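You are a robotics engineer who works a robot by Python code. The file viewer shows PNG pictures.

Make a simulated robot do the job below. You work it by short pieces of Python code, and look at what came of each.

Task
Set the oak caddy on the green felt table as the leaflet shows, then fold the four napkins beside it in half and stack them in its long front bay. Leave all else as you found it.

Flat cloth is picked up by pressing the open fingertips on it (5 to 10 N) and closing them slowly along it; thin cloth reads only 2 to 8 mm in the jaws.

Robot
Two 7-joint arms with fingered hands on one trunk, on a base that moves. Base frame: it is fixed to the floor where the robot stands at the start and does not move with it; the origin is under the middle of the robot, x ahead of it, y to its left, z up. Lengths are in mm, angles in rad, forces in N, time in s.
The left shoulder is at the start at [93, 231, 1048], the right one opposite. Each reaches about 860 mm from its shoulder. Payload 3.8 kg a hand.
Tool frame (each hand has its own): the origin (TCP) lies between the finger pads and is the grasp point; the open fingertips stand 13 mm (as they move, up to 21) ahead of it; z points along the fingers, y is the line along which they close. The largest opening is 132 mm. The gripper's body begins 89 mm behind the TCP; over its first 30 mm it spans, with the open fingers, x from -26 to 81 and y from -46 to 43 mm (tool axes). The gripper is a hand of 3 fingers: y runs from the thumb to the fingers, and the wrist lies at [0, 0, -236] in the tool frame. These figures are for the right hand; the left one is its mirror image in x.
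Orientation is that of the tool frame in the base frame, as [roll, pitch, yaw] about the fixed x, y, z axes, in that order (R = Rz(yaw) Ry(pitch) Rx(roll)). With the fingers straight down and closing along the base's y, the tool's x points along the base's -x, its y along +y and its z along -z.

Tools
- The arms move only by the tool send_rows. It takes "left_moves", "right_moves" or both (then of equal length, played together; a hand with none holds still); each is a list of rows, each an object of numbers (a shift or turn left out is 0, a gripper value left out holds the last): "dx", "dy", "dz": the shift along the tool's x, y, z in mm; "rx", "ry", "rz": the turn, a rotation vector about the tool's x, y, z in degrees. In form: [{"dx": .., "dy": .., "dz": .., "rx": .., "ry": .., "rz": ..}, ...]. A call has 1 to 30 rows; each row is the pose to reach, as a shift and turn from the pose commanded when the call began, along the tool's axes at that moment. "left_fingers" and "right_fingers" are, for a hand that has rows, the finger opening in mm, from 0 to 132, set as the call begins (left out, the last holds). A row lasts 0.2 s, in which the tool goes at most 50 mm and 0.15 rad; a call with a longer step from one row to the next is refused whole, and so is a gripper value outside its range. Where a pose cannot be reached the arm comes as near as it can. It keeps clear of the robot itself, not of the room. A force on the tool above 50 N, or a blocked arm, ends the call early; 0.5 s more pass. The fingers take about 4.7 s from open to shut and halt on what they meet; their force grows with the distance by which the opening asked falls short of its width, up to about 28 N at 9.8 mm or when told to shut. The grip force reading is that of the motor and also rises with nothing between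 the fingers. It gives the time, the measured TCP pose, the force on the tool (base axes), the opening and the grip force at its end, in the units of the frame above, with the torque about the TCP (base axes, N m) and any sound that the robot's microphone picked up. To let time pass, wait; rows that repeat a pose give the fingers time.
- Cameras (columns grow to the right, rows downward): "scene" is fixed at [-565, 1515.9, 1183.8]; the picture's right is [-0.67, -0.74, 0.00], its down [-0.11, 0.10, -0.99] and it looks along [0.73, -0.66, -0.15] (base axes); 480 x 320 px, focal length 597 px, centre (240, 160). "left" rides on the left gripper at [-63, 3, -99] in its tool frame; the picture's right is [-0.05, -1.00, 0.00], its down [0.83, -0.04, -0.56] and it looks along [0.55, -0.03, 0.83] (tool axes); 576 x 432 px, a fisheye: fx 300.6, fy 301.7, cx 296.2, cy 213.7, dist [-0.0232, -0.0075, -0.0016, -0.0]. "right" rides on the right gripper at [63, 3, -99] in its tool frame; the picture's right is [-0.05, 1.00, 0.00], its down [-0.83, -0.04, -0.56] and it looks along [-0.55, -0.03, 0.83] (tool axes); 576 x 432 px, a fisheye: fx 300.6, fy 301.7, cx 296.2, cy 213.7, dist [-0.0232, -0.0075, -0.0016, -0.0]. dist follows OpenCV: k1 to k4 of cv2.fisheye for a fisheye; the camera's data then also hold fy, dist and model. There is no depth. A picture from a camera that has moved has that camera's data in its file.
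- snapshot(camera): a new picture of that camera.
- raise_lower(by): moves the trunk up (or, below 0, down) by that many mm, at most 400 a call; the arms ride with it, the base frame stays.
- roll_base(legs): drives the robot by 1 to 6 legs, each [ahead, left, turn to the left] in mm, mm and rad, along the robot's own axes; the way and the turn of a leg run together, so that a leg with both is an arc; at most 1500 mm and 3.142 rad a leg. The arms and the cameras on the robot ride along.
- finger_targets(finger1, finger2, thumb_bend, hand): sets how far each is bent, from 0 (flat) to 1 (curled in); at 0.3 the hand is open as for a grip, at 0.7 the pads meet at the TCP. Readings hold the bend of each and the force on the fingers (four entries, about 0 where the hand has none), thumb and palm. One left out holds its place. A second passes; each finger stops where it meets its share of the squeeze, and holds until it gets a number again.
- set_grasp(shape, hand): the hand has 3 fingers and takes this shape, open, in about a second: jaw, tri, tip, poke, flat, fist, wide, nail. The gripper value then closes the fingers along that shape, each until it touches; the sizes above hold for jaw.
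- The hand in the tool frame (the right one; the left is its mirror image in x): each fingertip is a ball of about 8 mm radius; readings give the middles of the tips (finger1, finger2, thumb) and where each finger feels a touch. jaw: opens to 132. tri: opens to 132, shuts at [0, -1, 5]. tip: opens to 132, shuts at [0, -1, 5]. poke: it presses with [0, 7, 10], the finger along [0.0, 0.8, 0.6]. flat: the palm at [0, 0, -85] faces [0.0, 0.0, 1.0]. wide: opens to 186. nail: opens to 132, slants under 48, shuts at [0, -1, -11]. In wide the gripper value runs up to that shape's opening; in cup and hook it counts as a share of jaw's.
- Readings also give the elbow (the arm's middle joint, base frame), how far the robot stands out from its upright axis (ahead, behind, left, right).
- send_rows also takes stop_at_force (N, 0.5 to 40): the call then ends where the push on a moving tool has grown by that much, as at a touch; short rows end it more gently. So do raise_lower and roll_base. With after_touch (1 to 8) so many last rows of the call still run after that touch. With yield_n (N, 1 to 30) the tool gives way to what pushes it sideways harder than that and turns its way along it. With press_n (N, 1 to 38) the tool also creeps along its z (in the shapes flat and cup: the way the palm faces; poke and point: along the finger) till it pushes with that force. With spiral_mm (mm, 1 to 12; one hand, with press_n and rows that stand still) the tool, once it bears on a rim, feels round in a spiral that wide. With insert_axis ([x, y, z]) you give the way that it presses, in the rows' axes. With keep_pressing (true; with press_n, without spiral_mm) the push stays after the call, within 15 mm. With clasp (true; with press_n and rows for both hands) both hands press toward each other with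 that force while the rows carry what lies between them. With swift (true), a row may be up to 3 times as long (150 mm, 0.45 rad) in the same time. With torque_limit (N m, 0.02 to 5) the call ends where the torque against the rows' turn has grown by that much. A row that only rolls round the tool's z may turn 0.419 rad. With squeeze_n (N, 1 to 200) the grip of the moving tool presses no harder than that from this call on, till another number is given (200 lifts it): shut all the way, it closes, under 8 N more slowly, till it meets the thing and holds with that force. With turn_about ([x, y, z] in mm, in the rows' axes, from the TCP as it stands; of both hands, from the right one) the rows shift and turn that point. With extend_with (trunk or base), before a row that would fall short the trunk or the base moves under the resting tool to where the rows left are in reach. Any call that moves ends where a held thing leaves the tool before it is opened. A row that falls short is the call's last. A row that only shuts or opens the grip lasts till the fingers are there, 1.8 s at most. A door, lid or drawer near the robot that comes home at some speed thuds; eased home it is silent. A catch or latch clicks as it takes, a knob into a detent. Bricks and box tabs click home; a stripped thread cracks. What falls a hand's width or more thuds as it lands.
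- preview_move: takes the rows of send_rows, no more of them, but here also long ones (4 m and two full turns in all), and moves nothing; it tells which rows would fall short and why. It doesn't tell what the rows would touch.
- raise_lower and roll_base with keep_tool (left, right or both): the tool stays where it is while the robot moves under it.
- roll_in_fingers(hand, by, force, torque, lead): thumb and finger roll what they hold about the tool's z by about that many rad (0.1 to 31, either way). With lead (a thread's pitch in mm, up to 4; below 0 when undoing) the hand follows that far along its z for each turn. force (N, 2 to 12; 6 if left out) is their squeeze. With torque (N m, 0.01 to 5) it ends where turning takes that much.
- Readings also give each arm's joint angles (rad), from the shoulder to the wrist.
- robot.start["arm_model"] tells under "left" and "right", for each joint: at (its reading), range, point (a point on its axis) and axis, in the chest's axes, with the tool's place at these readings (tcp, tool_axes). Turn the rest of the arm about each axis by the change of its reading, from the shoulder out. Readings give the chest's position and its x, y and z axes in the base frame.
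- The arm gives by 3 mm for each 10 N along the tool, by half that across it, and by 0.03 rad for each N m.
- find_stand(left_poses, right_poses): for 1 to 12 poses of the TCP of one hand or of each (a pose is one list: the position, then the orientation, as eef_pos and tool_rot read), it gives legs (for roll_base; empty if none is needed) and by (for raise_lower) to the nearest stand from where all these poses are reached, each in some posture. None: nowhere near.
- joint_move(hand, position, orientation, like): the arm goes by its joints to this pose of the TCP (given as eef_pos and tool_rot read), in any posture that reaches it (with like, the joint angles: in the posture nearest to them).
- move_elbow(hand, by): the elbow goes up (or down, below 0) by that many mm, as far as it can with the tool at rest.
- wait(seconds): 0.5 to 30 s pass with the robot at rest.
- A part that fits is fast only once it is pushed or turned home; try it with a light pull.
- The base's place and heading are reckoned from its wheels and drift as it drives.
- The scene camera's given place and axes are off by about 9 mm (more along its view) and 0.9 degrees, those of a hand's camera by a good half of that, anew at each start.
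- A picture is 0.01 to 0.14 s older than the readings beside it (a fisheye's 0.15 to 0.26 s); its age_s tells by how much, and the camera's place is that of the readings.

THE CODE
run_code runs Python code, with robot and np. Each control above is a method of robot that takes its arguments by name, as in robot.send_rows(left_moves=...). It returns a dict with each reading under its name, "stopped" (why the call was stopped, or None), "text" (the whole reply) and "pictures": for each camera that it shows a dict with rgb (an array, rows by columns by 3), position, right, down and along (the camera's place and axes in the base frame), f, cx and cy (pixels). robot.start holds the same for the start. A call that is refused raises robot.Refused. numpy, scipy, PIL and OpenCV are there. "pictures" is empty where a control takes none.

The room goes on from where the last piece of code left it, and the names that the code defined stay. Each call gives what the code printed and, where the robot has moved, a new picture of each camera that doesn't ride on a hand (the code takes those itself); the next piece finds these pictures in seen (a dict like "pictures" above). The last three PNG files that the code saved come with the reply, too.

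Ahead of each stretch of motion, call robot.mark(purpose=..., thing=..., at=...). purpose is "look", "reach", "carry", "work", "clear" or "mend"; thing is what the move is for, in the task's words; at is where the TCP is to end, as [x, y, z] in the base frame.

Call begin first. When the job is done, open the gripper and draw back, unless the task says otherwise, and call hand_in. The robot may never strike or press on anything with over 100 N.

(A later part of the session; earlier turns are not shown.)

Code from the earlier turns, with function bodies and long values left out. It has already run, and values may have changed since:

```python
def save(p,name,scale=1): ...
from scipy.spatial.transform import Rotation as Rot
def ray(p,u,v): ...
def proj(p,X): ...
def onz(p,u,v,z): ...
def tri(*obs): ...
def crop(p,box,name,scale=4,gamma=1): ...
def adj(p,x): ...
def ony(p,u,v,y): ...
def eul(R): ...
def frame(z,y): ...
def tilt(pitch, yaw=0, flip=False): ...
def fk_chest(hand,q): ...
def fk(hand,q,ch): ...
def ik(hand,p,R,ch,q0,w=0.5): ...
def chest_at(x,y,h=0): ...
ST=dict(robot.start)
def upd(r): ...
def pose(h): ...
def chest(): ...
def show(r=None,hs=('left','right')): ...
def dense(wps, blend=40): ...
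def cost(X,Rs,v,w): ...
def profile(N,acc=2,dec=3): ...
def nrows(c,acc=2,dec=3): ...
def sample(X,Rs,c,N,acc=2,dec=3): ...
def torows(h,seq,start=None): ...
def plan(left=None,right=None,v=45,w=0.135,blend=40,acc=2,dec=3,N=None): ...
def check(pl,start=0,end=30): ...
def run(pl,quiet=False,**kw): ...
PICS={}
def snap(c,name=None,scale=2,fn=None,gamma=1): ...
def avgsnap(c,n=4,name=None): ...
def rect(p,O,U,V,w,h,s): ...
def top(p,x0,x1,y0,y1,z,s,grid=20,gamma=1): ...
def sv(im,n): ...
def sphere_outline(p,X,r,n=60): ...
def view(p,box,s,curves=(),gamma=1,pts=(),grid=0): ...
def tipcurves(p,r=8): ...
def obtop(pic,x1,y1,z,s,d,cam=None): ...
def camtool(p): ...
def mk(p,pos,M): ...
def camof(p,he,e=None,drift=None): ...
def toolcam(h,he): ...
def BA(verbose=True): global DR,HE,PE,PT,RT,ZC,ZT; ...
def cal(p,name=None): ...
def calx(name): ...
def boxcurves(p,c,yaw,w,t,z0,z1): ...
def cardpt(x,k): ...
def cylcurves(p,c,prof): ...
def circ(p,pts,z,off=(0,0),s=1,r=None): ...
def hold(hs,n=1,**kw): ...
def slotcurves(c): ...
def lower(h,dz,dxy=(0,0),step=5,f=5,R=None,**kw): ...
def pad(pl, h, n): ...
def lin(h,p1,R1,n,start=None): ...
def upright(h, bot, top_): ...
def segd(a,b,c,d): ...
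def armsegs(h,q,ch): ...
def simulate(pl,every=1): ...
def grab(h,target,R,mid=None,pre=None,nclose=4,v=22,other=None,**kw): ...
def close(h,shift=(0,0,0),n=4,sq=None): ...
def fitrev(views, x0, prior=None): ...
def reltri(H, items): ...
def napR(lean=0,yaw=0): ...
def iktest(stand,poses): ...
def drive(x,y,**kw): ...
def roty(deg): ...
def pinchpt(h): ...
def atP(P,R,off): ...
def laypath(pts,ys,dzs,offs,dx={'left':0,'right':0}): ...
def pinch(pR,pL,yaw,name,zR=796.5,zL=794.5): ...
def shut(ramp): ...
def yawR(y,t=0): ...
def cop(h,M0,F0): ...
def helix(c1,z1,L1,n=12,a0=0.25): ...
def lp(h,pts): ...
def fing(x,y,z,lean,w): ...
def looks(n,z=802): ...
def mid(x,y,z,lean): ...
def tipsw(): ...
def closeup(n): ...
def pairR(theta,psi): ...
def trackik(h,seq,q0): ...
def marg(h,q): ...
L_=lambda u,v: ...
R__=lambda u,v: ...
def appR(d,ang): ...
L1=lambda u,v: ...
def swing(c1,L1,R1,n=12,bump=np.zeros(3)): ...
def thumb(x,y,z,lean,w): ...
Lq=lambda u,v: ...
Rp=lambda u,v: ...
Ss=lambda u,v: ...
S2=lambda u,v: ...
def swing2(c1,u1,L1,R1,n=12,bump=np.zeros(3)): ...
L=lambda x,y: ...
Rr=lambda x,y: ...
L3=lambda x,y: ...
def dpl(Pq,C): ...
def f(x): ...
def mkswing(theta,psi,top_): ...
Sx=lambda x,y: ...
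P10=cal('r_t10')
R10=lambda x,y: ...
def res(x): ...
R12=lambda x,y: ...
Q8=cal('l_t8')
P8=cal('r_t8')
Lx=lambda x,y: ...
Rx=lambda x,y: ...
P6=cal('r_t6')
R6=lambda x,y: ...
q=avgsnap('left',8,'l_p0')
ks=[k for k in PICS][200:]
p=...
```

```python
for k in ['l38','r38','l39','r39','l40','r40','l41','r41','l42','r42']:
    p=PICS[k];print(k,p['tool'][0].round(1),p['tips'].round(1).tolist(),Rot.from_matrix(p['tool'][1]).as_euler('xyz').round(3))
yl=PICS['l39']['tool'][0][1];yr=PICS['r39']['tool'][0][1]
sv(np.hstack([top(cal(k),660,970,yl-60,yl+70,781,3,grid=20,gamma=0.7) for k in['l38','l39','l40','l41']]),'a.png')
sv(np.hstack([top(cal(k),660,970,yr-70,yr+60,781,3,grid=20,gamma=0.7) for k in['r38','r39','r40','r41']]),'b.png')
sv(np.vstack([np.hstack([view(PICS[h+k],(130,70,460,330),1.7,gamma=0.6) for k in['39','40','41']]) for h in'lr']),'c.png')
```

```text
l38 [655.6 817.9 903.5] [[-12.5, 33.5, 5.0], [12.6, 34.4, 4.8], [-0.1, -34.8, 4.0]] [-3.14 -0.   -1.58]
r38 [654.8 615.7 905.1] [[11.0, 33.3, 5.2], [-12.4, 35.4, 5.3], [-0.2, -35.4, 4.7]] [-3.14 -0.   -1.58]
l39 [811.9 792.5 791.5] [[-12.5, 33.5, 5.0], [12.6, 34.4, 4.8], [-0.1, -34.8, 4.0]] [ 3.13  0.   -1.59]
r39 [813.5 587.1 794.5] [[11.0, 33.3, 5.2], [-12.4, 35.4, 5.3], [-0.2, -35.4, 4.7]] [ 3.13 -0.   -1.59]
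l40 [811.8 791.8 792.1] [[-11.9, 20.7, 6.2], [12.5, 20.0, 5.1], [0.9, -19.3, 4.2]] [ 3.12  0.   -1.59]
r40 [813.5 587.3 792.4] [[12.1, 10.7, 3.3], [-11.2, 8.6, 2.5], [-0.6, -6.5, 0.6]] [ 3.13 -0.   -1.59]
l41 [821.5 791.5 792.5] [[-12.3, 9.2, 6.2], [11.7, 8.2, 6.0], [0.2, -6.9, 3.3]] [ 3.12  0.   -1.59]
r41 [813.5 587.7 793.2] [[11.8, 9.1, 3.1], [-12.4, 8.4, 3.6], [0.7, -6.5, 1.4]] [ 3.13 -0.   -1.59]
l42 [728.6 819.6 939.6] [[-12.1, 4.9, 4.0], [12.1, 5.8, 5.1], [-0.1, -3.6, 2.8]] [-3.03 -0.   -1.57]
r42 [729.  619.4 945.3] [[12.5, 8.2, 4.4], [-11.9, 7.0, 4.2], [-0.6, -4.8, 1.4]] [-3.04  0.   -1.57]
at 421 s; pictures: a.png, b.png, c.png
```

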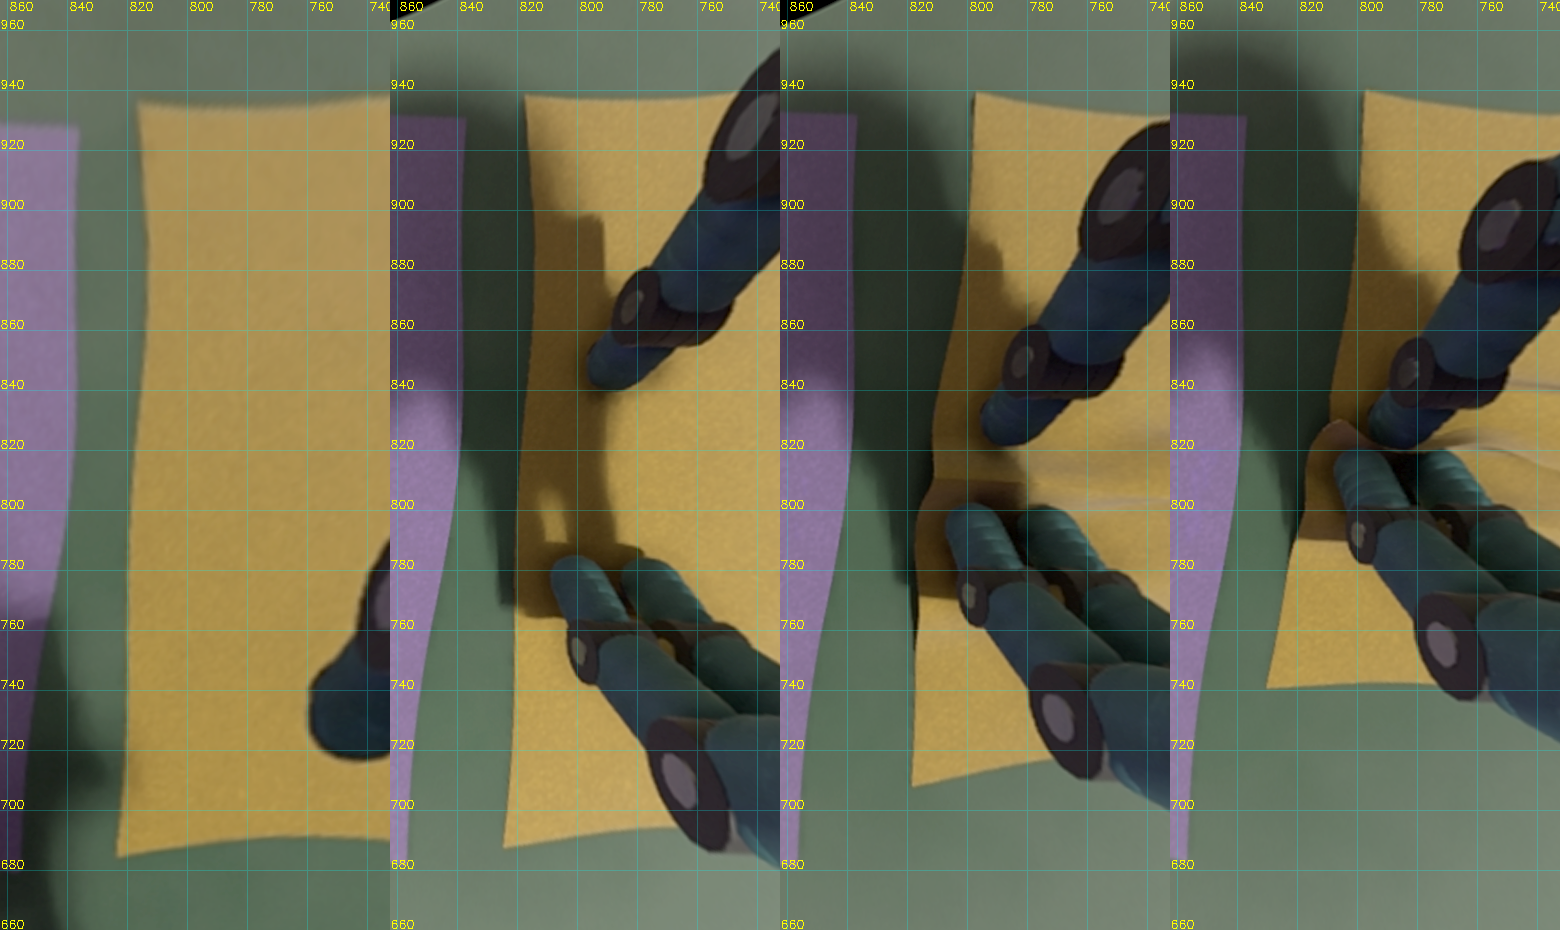

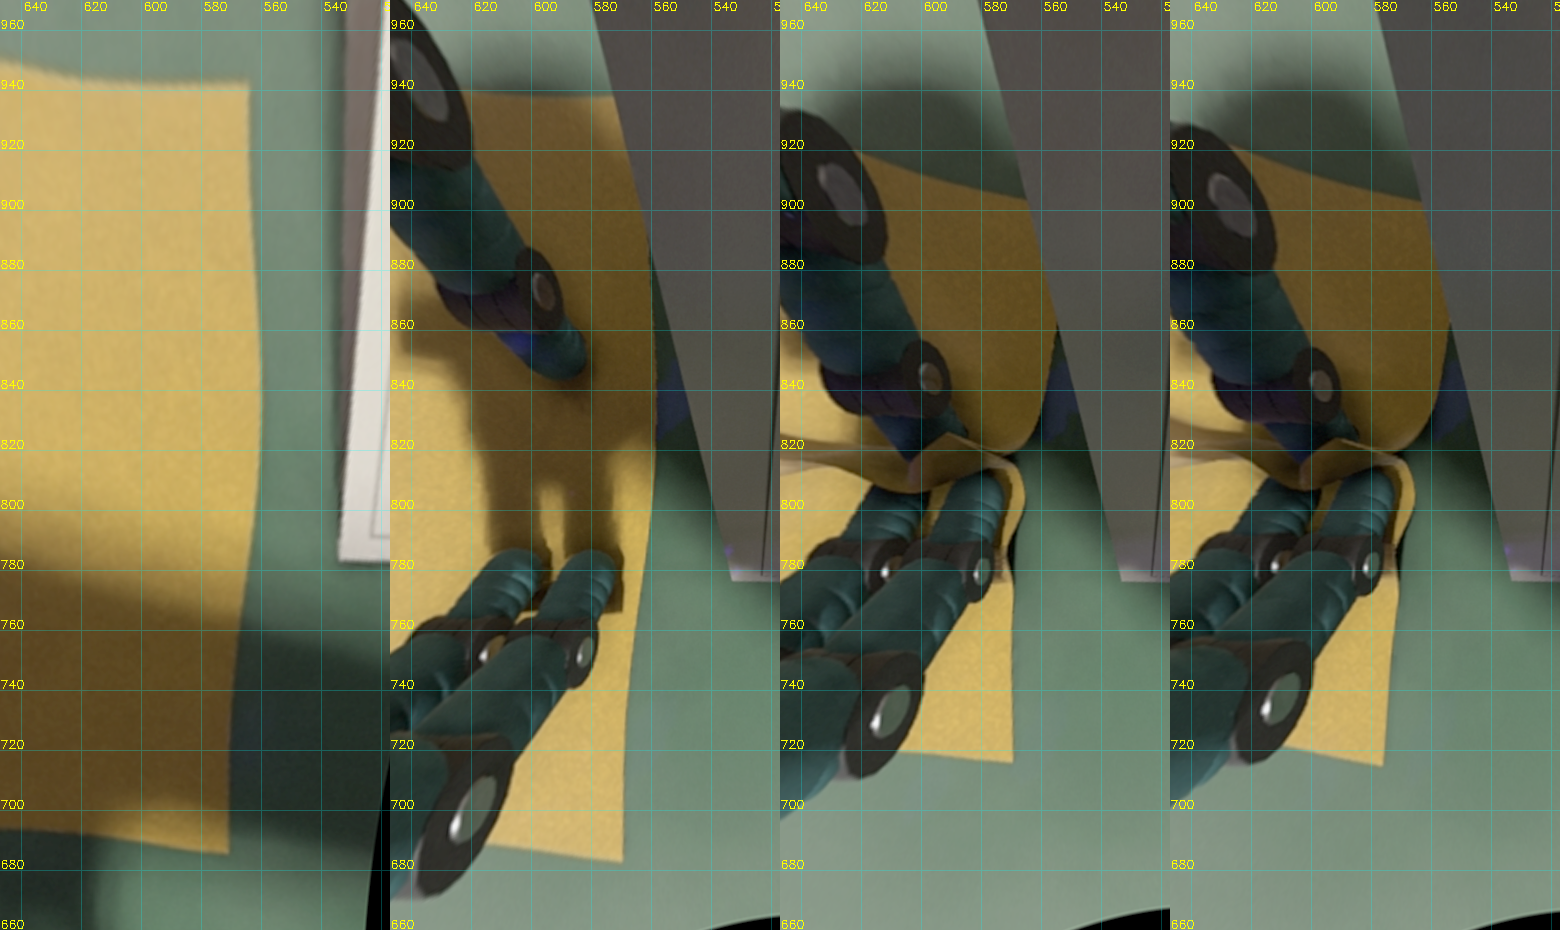

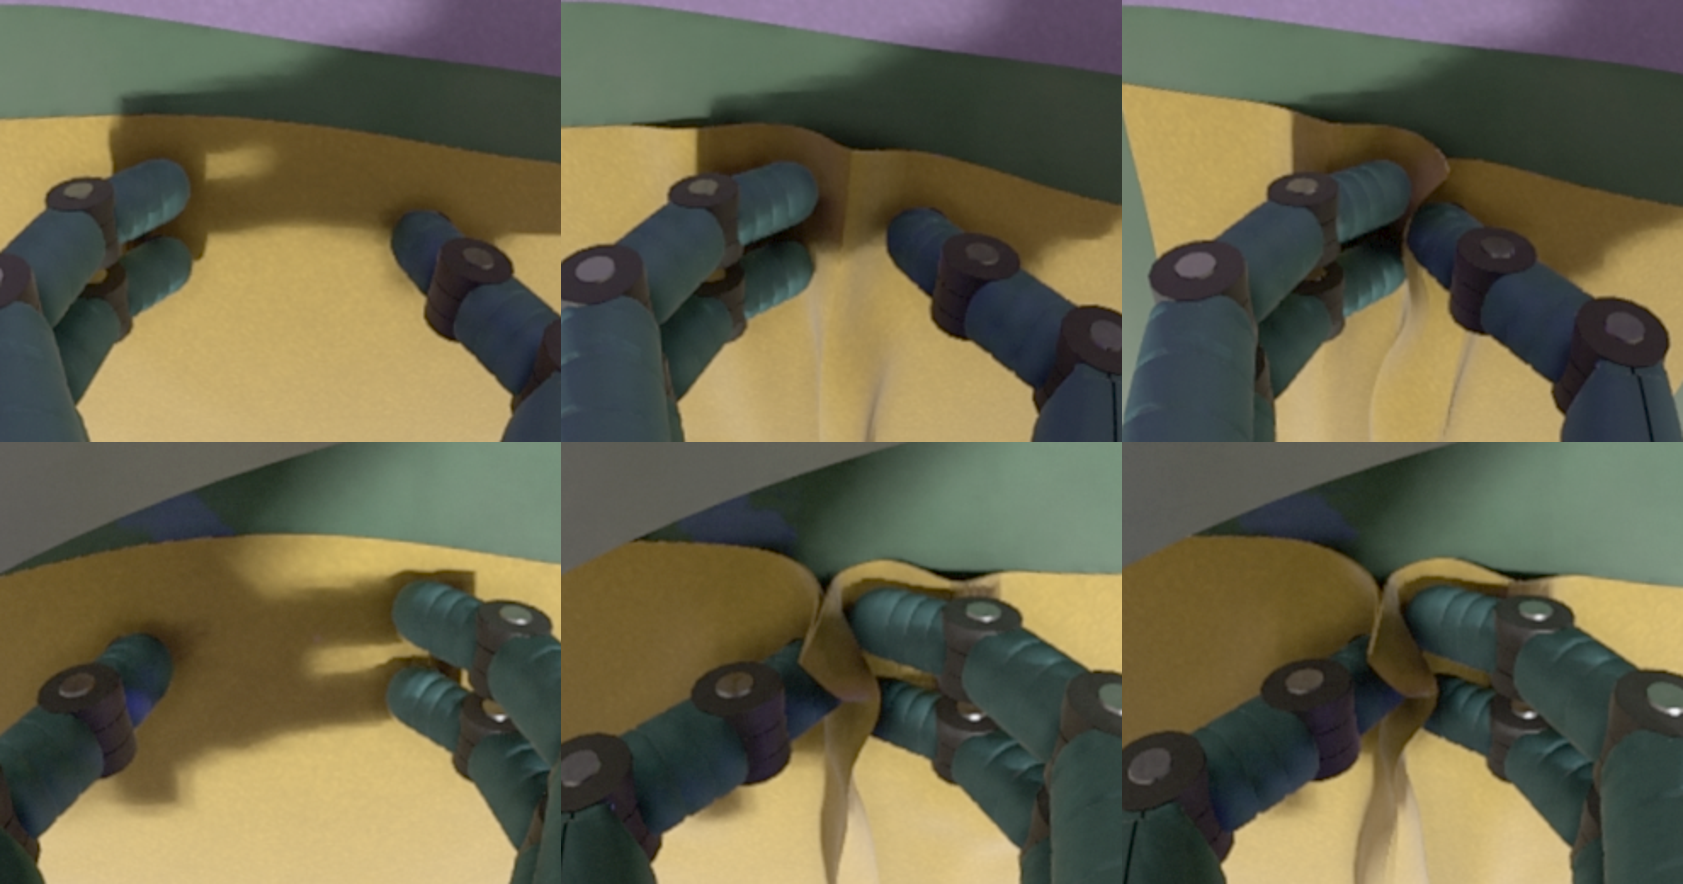

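```python
yaw=-3.5
RnL=roty(0.3)@napR(0,yaw);RnR=roty(0.8)@napR(0,yaw)
TL=np.array([822.5,1052,812.]);TR=np.array([810.5,852,814.])
pl=plan(left=[(TL+[-12,-3,45],RnL),(TL,RnL)],right=[(TR+[-12,-3,45],RnR),(TR,RnR)],v=24,blend=30);simulate(pl,3);r=check(pl)
print(robot.preview_move(left_moves=torows('left',[(TL+[27,-2,-19],RnL)]),right_moves=torows('right',[(TR+[27,-2,-19],RnR)]))['text'][:300])
ch=chest();qq=np.array(ST['left_joint angles']);lid=np.array([[x0+(z-865)*0.24,y,z] for x0 in(768,800) for z in np.arange(865,1156,20) for y in np.arange(1171,1400,20)])
for a in pl['left'][::3]+[(TL+[27,-2,-19],RnL)]:
    qq,e=ik('left',*a,ch,qq);print(a[0].round(),'lid dist',[round(min(segd(s0,s1,l,l+1e-3) for l in lid)) for s0,s1 in armsegs('left',qq,ch)])
```

```text
0 gap 201  l [ 732. 1036.  901.] e0 elb[ 559. 1280. 1132.] q[ 2.3  1.  -1.5  1.5 -1.3  1.6  1. ] r [732. 835. 901.] e0 elb[ 562.  590. 1120.] q[ 2.3  0.9 -1.4  1.5  1.8 -1.6 -2.1]
3 gap 200  l [ 783. 1044.  873.] e0 elb[ 573. 1257. 1110.] q[ 2.2  0.9 -1.5  1.3 -1.3  1.5  0.8] r [777. 844. 873.] e0 elb[ 577.  624. 1101.] q[ 2.2  0.8 -1.4  1.3  1.8 -1.6 -2.2]
6 gap 200  l [ 818. 1051.  828.] e0 elb[ 585. 1235. 1082.] q[ 2.2  0.8 -1.5  1.1 -1.3  1.5  0.7] r [807. 851. 829.] e0 elb[ 587.  652. 1074.] q[ 2.2  0.7 -1.5  1.1  1.8 -1.5 -2.3]
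8 gap 200  l [ 822. 1052.  812.] e0 elb[ 586. 1232. 1073.] q[ 2.1  0.8 -1.5  1.1 -1.4  1.5  0.7] r [810. 852. 814.] e0 elb[ 588.  656. 1066.] q[ 2.1  0.7 -1.5  1.   1.7 -1.5 -2.3]
rows 9 preview: every row is in reach
left fingertips at the last pose, as now bent (base frame): [[789.0, 1066.0, 807.0], [788.0, 1042.0, 807.0], [858.0, 1050.0, 808.0]]
right fingertips at the last pose, as now bent (base frame): [[776.0, 843.0, 809.0], [777.0, 867.0, 809.0], [846.0, 850.0, 809.0]]
every row is in reach
left fingertips at the last pose, as now bent (base frame): [[816.0, 1064.0, 788.0], [815.0, 1040.0, 788.0], [885.0, 1048.0, 789.0]]
right fingertips at the last pose, as now bent (base frame): [[803.0, 841.0, 790.0], [804.0, 865.0, 790.0], [873.0, 848.0, 790.0]]
[ 732. 1036.  901.] lid dist [265, 158, 146, 104]
[ 783. 1044.  873.] lid dist [247, 118, 127, 72]
[ 818. 1051.  828.] lid dist [229, 93, 120, 66]
[ 850. 1050.  793.] lid dist [215, 84, 122, 80]
at 421 s; pictures: scene
```

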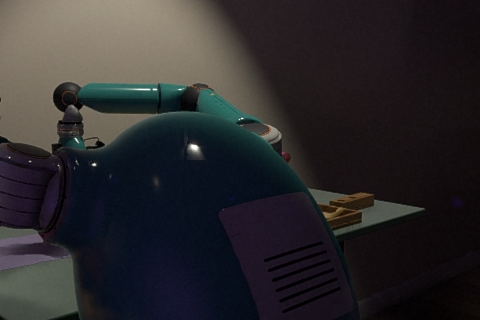

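```python
robot.mark(purpose='reach',thing='purple napkin',at=[816,952,795])
run(pl)
q=avgsnap('left',8,'l_p1');p=avgsnap('right',8,'r_p1')
sv(np.hstack([top(cal(q),670,980,990,1130,781,3.6,grid=20,gamma=0.7),top(cal(p),670,980,790,930,781,3.6,grid=20,gamma=0.7)]),'a.png')
sv(np.hstack([view(q,(0,0,576,432),1.5,gamma=0.7),view(p,(0,0,576,432),1.5,gamma=0.7)]),'b.png')
F0={h:np.array(ST[h+'_wrist_force']) for h in('left','right')};M0={h:np.array(ST[h+'_moment']) for h in('left','right')};tipsw();print(ST['left_elbow'] if 'left_elbow' in ST else [k for k in ST if 'elb' in k])
```

```text
t 423.3 stopped: None
  left [ 822.7 1051.9  811.5] [3.138, -0.003, -1.634] F [-0.5, -0.4, 0.5] M [0.07, -0.1, 0.0] w 52.8 gf 0.1 q [ 2.13  0.78 -1.52  1.07 -1.37  1.48  0.69]
  right [811.  852.8 813.8] [3.128, -0.005, -1.63] F [-0.5, 0.3, 0.3] M [-0.04, -0.09, 0.0] w 52.1 gf 0.0 q [ 2.14  0.68 -1.48  1.04  1.74 -1.51 -2.27]
  | left joints allow a turn about the tool's z of: [3.665, -2.269]
  | right joints allow a turn about the tool's z of: [5.411, -0.698]
  | robot x, y, heading: [175.0, 932.7, -0.008]
  | chest position: [222.9, 932.9, 1029.0]
left [[789.6, 1066.1, 805.8], [788.3, 1041.7, 806.8], [857.3, 1048.9, 807.8]] [0.0, 0.0, 0.0, 0.0, 0.0, 0.1]
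right [[777.1, 842.9, 809.0], [778.3, 867.0, 808.6], [846.0, 850.4, 809.7]] [0.0, 0.1, 0.1, 0.1, 0.1, 0.0]
[587.1, 1233.1, 1071.1]
at 423 s; pictures: scene, a.png, b.png
```

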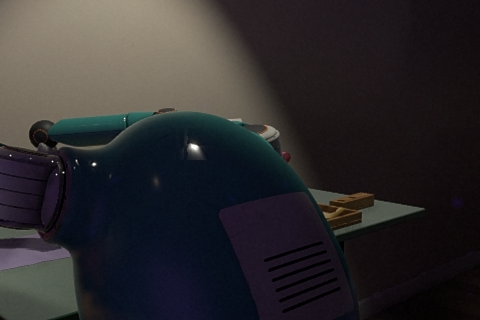

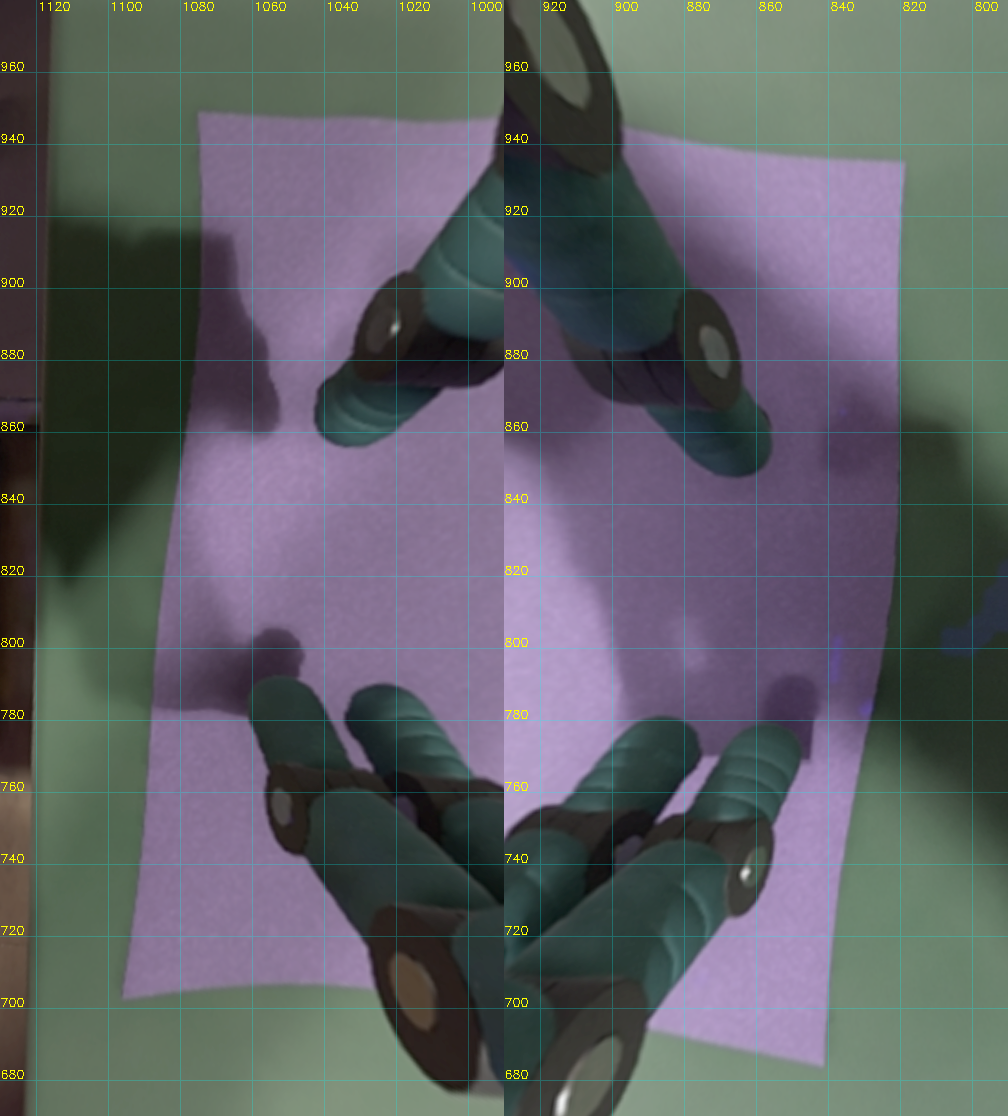

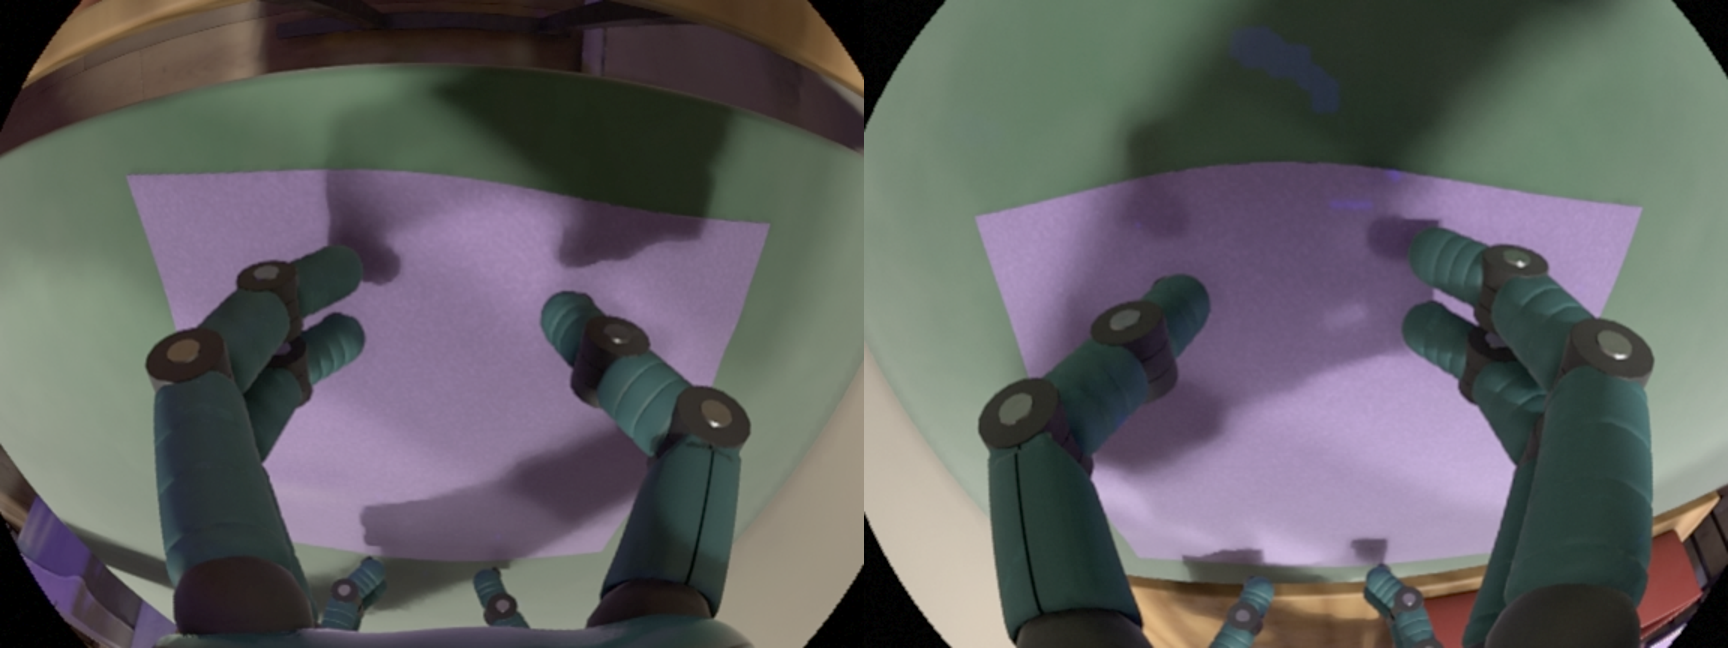

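```python
TL=np.array([823.5,1055.5,795.]);TR=np.array([809,851.5,797.])
robot.mark(purpose='reach',thing='purple napkin',at=[816,953,793])
pl=plan(left=[(TL,RnL)],right=[(TR,RnR)],v=7)
pl={h:pl[h]+[pl[h][-1]] for h in pl}
run(pl,quiet=True)
F0={h:np.array(ST[h+'_wrist_force']) for h in('left','right')};M0={h:np.array(ST[h+'_moment']) for h in('left','right')};print(F0,M0)
hold(['left','right'],5,press_n=5.5)
for h in('left','right'): cop(h,M0[h],F0[h])
tipsw()
q=avgsnap('left',6,'l_p2');p=avgsnap('right',6,'r_p2')
sv(np.hstack([top(cal(q),670,980,990,1130,781,3.6,grid=20,gamma=0.7),top(cal(p),670,980,790,930,781,3.6,grid=20,gamma=0.7)]),'a.png')
```

```text
{'left': array([-0.6, -0.2,  0.2]), 'right': array([0. , 0.1, 0.2])} {'left': array([ 0.04, -0.12,  0.01]), 'right': array([-0.01, -0.01,  0.  ])}
t 426.1 stopped: None
  left [ 823.5 1055.8  792.2] [3.137, -0.001, -1.632] F [0.4, 0.0, 6.0] M [0.1, 0.08, -0.02] w 52.1 gf 0.0 q [ 2.1   0.77 -1.53  1.06 -1.38  1.45  0.68]
  right [808.5 851.4 794.4] [3.129, 0.003, -1.632] F [-0.3, -0.3, 5.7] M [-0.06, -0.03, 0.01] w 52.6 gf 0.1 q [ 2.1   0.69 -1.48  1.07  1.72 -1.48 -2.26]
  | left joints allow a turn about the tool's z of: [3.665, -2.269]
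  | right joints allow a turn about the tool's z of: [5.236, -0.698]
  | robot x, y, heading: [175.0, 932.8, -0.008]
  | chest position: [222.3, 932.6, 1028.8]
  tips [[-11.6, 32.8, 5.1], [12.3, 33.7, 4.9], [0.8, -34.7, 3.6]] [0.1, 0.0, 0.1, 0.0, 0.1, 0.0]
  tips [[11.9, 33.2, 5.3], [-12.3, 33.4, 5.6], [0.3, -35.1, 3.6]] [0.0, 0.0, 0.1, 0.1, 0.1, 0.0]
left N 5.8 cop x -8 y 37  thumb share -0.06 tips [[-11.6, 32.8, 5.1], [12.3, 33.7, 4.9], [0.8, -34.7, 3.6]] ff [0.1, 0.0, 0.1, 0.0, 0.1, 0.0] bend [0.55, 0.54, 0.53]
right N 5.5 cop x 8 y -5  thumb share 0.56 tips [[11.9, 33.2, 5.3], [-12.3, 33.4, 5.6], [0.3, -35.1, 3.6]] ff [0.0, 0.0, 0.1, 0.1, 0.1, 0.0] bend [0.54, 0.54, 0.54]
left [[791.4, 1069.4, 787.2], [789.1, 1045.6, 787.5], [858.1, 1052.9, 788.4]] [0.1, 0.0, 0.1, 0.0, 0.1, 0.0]
right [[774.6, 841.6, 789.5], [775.8, 865.7, 789.3], [843.5, 849.0, 790.4]] [0.0, 0.0, 0.1, 0.1, 0.1, 0.0]
at 426 s; pictures: scene, a.png
```

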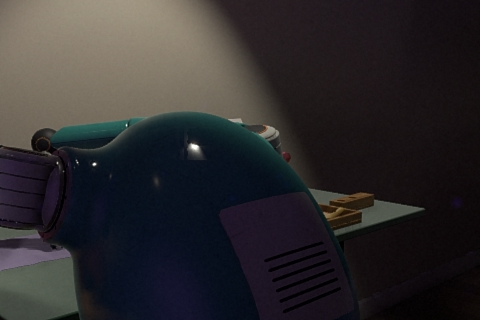

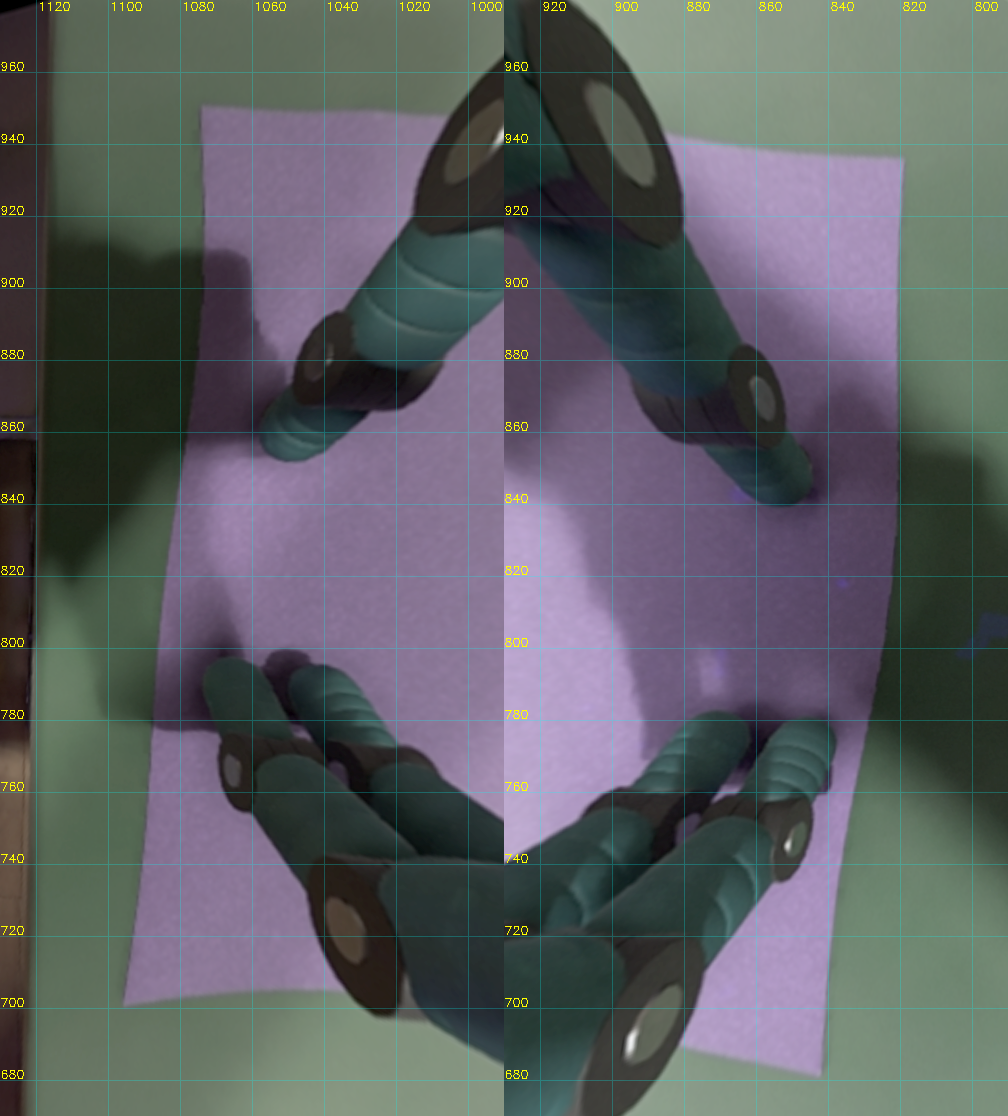

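```python
robot.mark(purpose='work',thing='purple napkin',at=[829,952,793])
ys=[-1.5,-4.3,-7.1,-9.9,-12,-13,-13]
r=upd(robot.send_rows(left_moves=[dict(dy=y,rx=-0.4) for y in ys],right_moves=[dict(dy=y) for y in ys],left_fingers=26,right_fingers=26,press_n=5.5,squeeze_n=22));show(r)
for h in('left','right'): cop(h,M0[h],F0[h])
tipsw()
q=avgsnap('left',6,'l_p3');p=avgsnap('right',6,'r_p3')
sv(np.hstack([top(cal(q),670,980,990,1130,781,3.6,grid=20,gamma=0.7),top(cal(p),670,980,790,930,781,3.6,grid=20,gamma=0.7)]),'a.png')
sv(np.hstack([view(q,(130,70,490,400),2.4,gamma=0.55),view(p,(90,70,450,400),2.4,gamma=0.55)]),'b.png')
```

```text
t 428.0 stopped: None
  left [ 835.6 1055.2  790.6] [3.131, 0.004, -1.632] F [-1.6, 0.2, 7.8] M [0.08, -0.12, 0.01] w 13.2 gf 1.0 q [ 2.1   0.72 -1.53  0.95 -1.38  1.46  0.62]
  right [820.7 851.3 792.6] [3.127, 0.003, -1.63] F [-1.8, 0.3, 7.5] M [-0.03, -0.07, 0.01] w 13.0 gf 1.1 q [ 2.1   0.64 -1.47  0.96  1.72 -1.49 -2.32]
  | left joints allow a turn about the tool's z of: [3.491, -2.443]
  | right joints allow a turn about the tool's z of: [5.411, -0.698]
  | robot x, y, heading: [175.0, 932.8, -0.008]
  | chest position: [221.8, 932.6, 1028.9]
left N 7.6 cop x -5 y -2  thumb share 0.55 tips [[-12.2, 12.0, 3.9], [12.1, 9.9, 3.9], [-0.5, -11.7, 1.9]] ff [0.0, 0.0, 0.0, 0.1, 2.2, 0.0] bend [0.68, 0.69, 0.67]
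right N 7.3 cop x 2 y -12  thumb share 1.06 tips [[13.0, 11.5, 2.6], [-12.2, 10.8, 4.5], [0.6, -10.5, 2.0]] ff [0.1, 0.1, 0.0, 0.0, 0.0, 0.0] bend [0.69, 0.69, 0.67]
left [[824.3, 1068.1, 786.9], [824.9, 1043.7, 786.8], [847.3, 1055.0, 788.6]] [0.0, 0.0, 0.0, 0.1, 2.2, 0.0]
right [[808.4, 839.0, 790.1], [810.6, 864.1, 788.3], [831.1, 850.1, 790.4]] [0.1, 0.1, 0.0, 0.0, 0.0, 0.0]
at 428 s; pictures: scene, a.png, b.png
```

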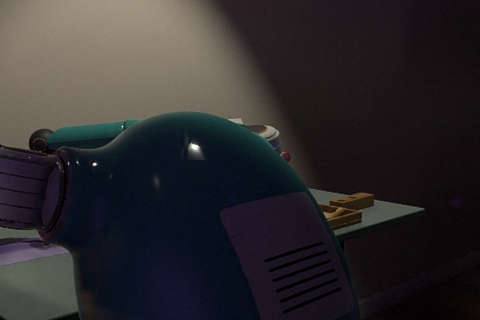

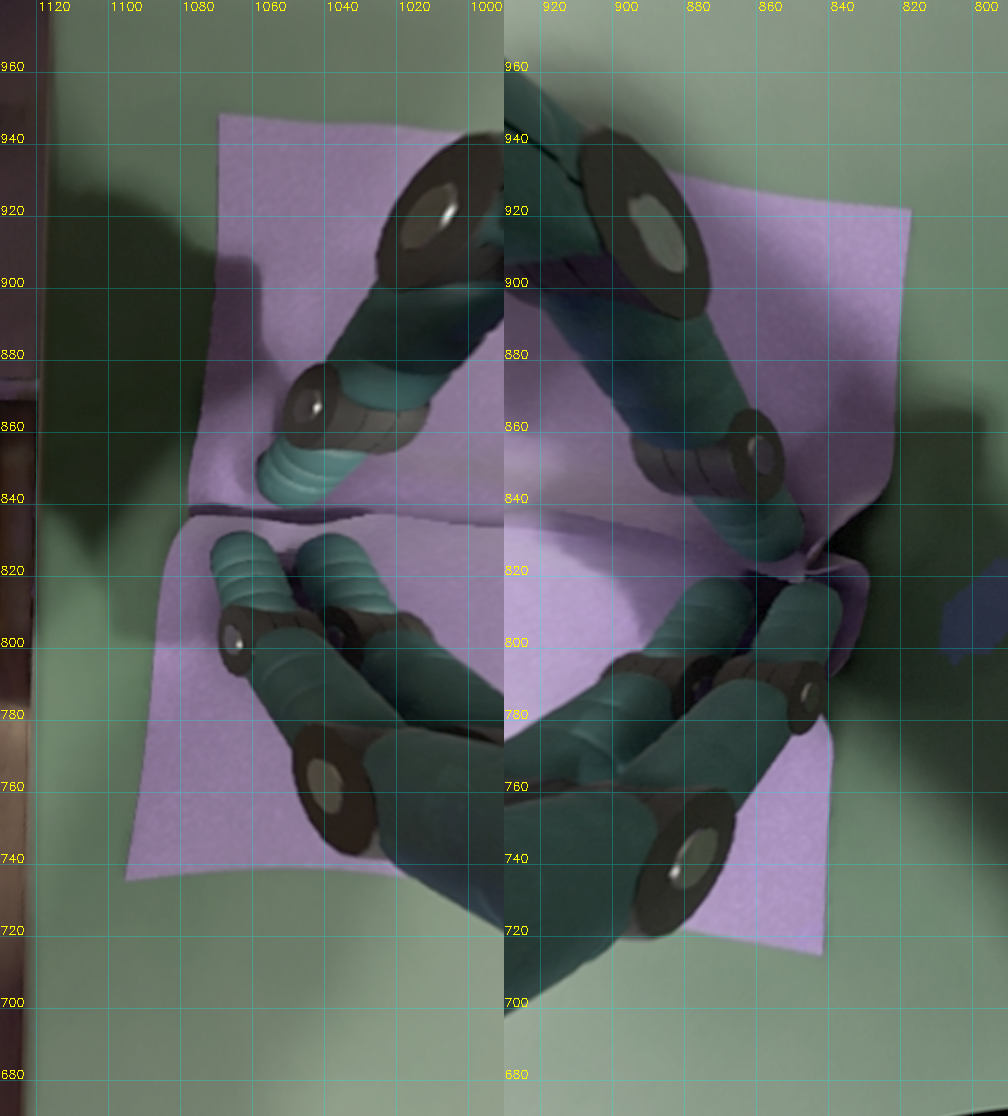

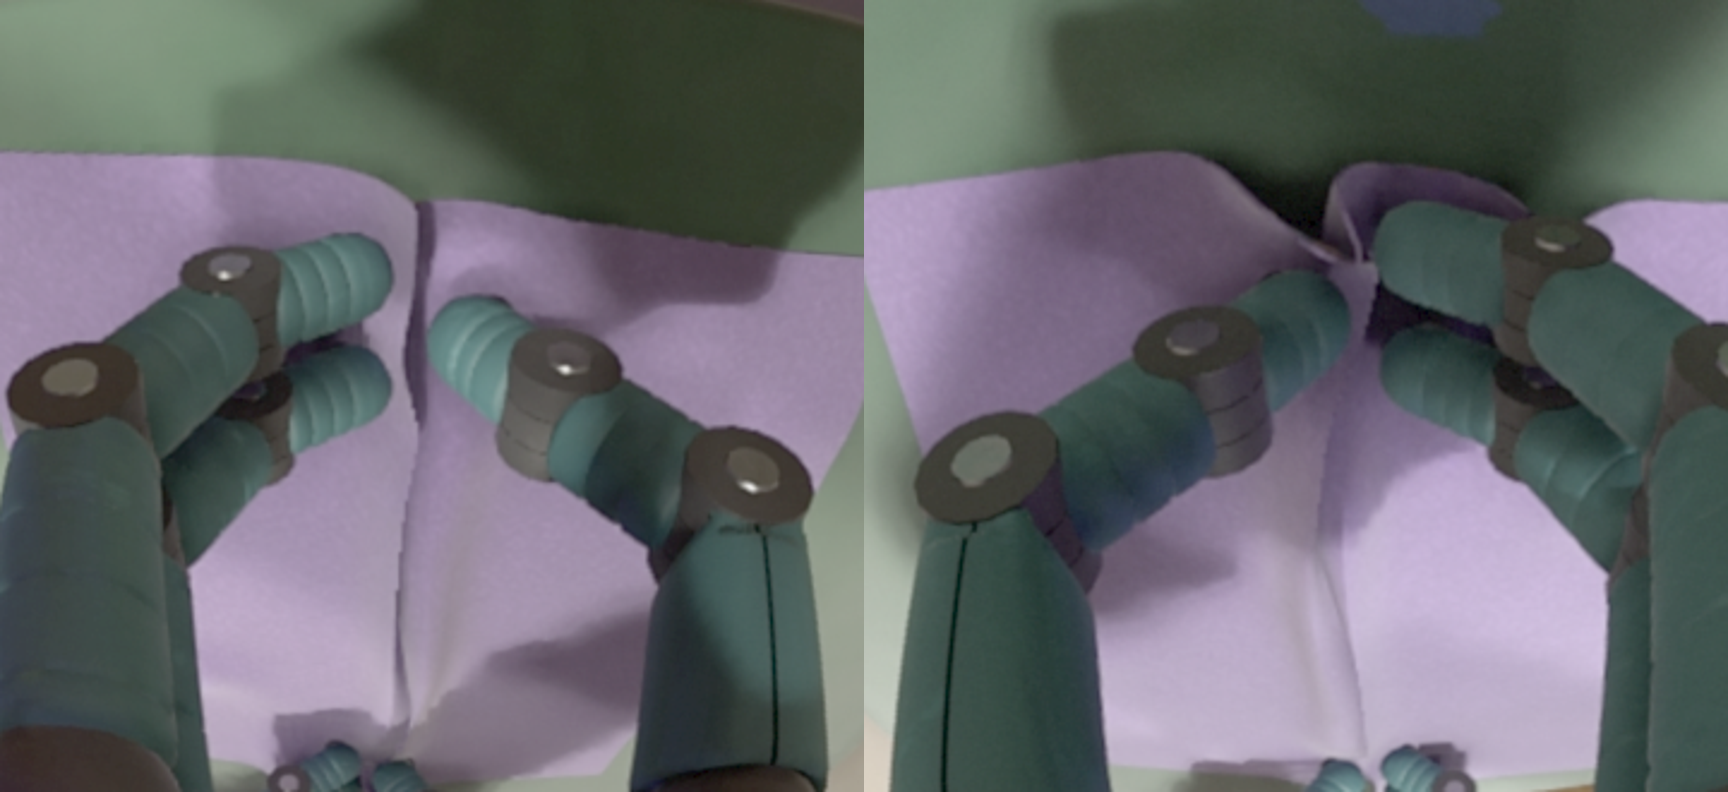

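```python
robot.mark(purpose='work',thing='purple napkin',at=[832,952,793])
ys=[-2,-4,-5,-5,-5,-5]
r=upd(robot.send_rows(left_moves=[dict(dy=y) for y in ys],right_moves=[dict(dy=y*0.8) for y in ys],left_fingers=0,right_fingers=0,press_n=5,squeeze_n=22));show(r)
print(ST['left_fingertips'],ST['right_fingertips']);tipsw()
q=avgsnap('left',6,'l_p4');p=avgsnap('right',6,'r_p4')
sv(np.hstack([top(cal(q),670,980,990,1130,781,3.6,grid=20,gamma=0.7),top(cal(p),670,980,790,930,781,3.6,grid=20,gamma=0.7)]),'a.png')
sv(np.hstack([view(q,(130,70,490,400),2.4,gamma=0.55),view(p,(90,70,450,400),2.4,gamma=0.55)]),'b.png')
```

```text
t 429.7 stopped: None
  left [ 839.9 1054.2  790. ] [3.131, 0.002, -1.635] F [-2.4, -1.2, 5.4] M [0.02, -0.09, -0.02] w 7.7 gf 22.1 q [ 2.1   0.7  -1.53  0.91 -1.38  1.47  0.59]
  right [824.5 851.7 792.5] [3.127, 0.003, -1.63] F [-1.8, 1.8, 7.0] M [-0.01, -0.03, 0.02] w 3.3 gf 21.2 q [ 2.1   0.63 -1.47  0.93  1.72 -1.49 -2.34]
  | left joints allow a turn about the tool's z of: [3.491, -2.443]
  | right joints allow a turn about the tool's z of: [5.411, -0.524]
  | robot x, y, heading: [175.0, 932.8, -0.008]
  | chest position: [221.9, 932.7, 1028.8]
[[-12.2, 8.2, 2.6], [12.3, 7.0, 2.9], [0.5, -7.2, 0.8]] [[11.9, 7.3, 2.8], [-12.4, 1.3, 1.8], [0.4, -3.7, -0.3]]
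left [[832.5, 1066.9, 787.5], [832.1, 1042.4, 787.1], [847.0, 1053.2, 789.1]] [0.1, 0.0, 0.1, 0.0, 0.0, 0.0]
right [[816.5, 840.3, 789.8], [823.9, 864.2, 790.8], [828.2, 851.1, 792.7]] [0.0, 0.1, 0.1, 0.0, 0.1, 0.0]
at 430 s; pictures: scene, a.png, b.png
```

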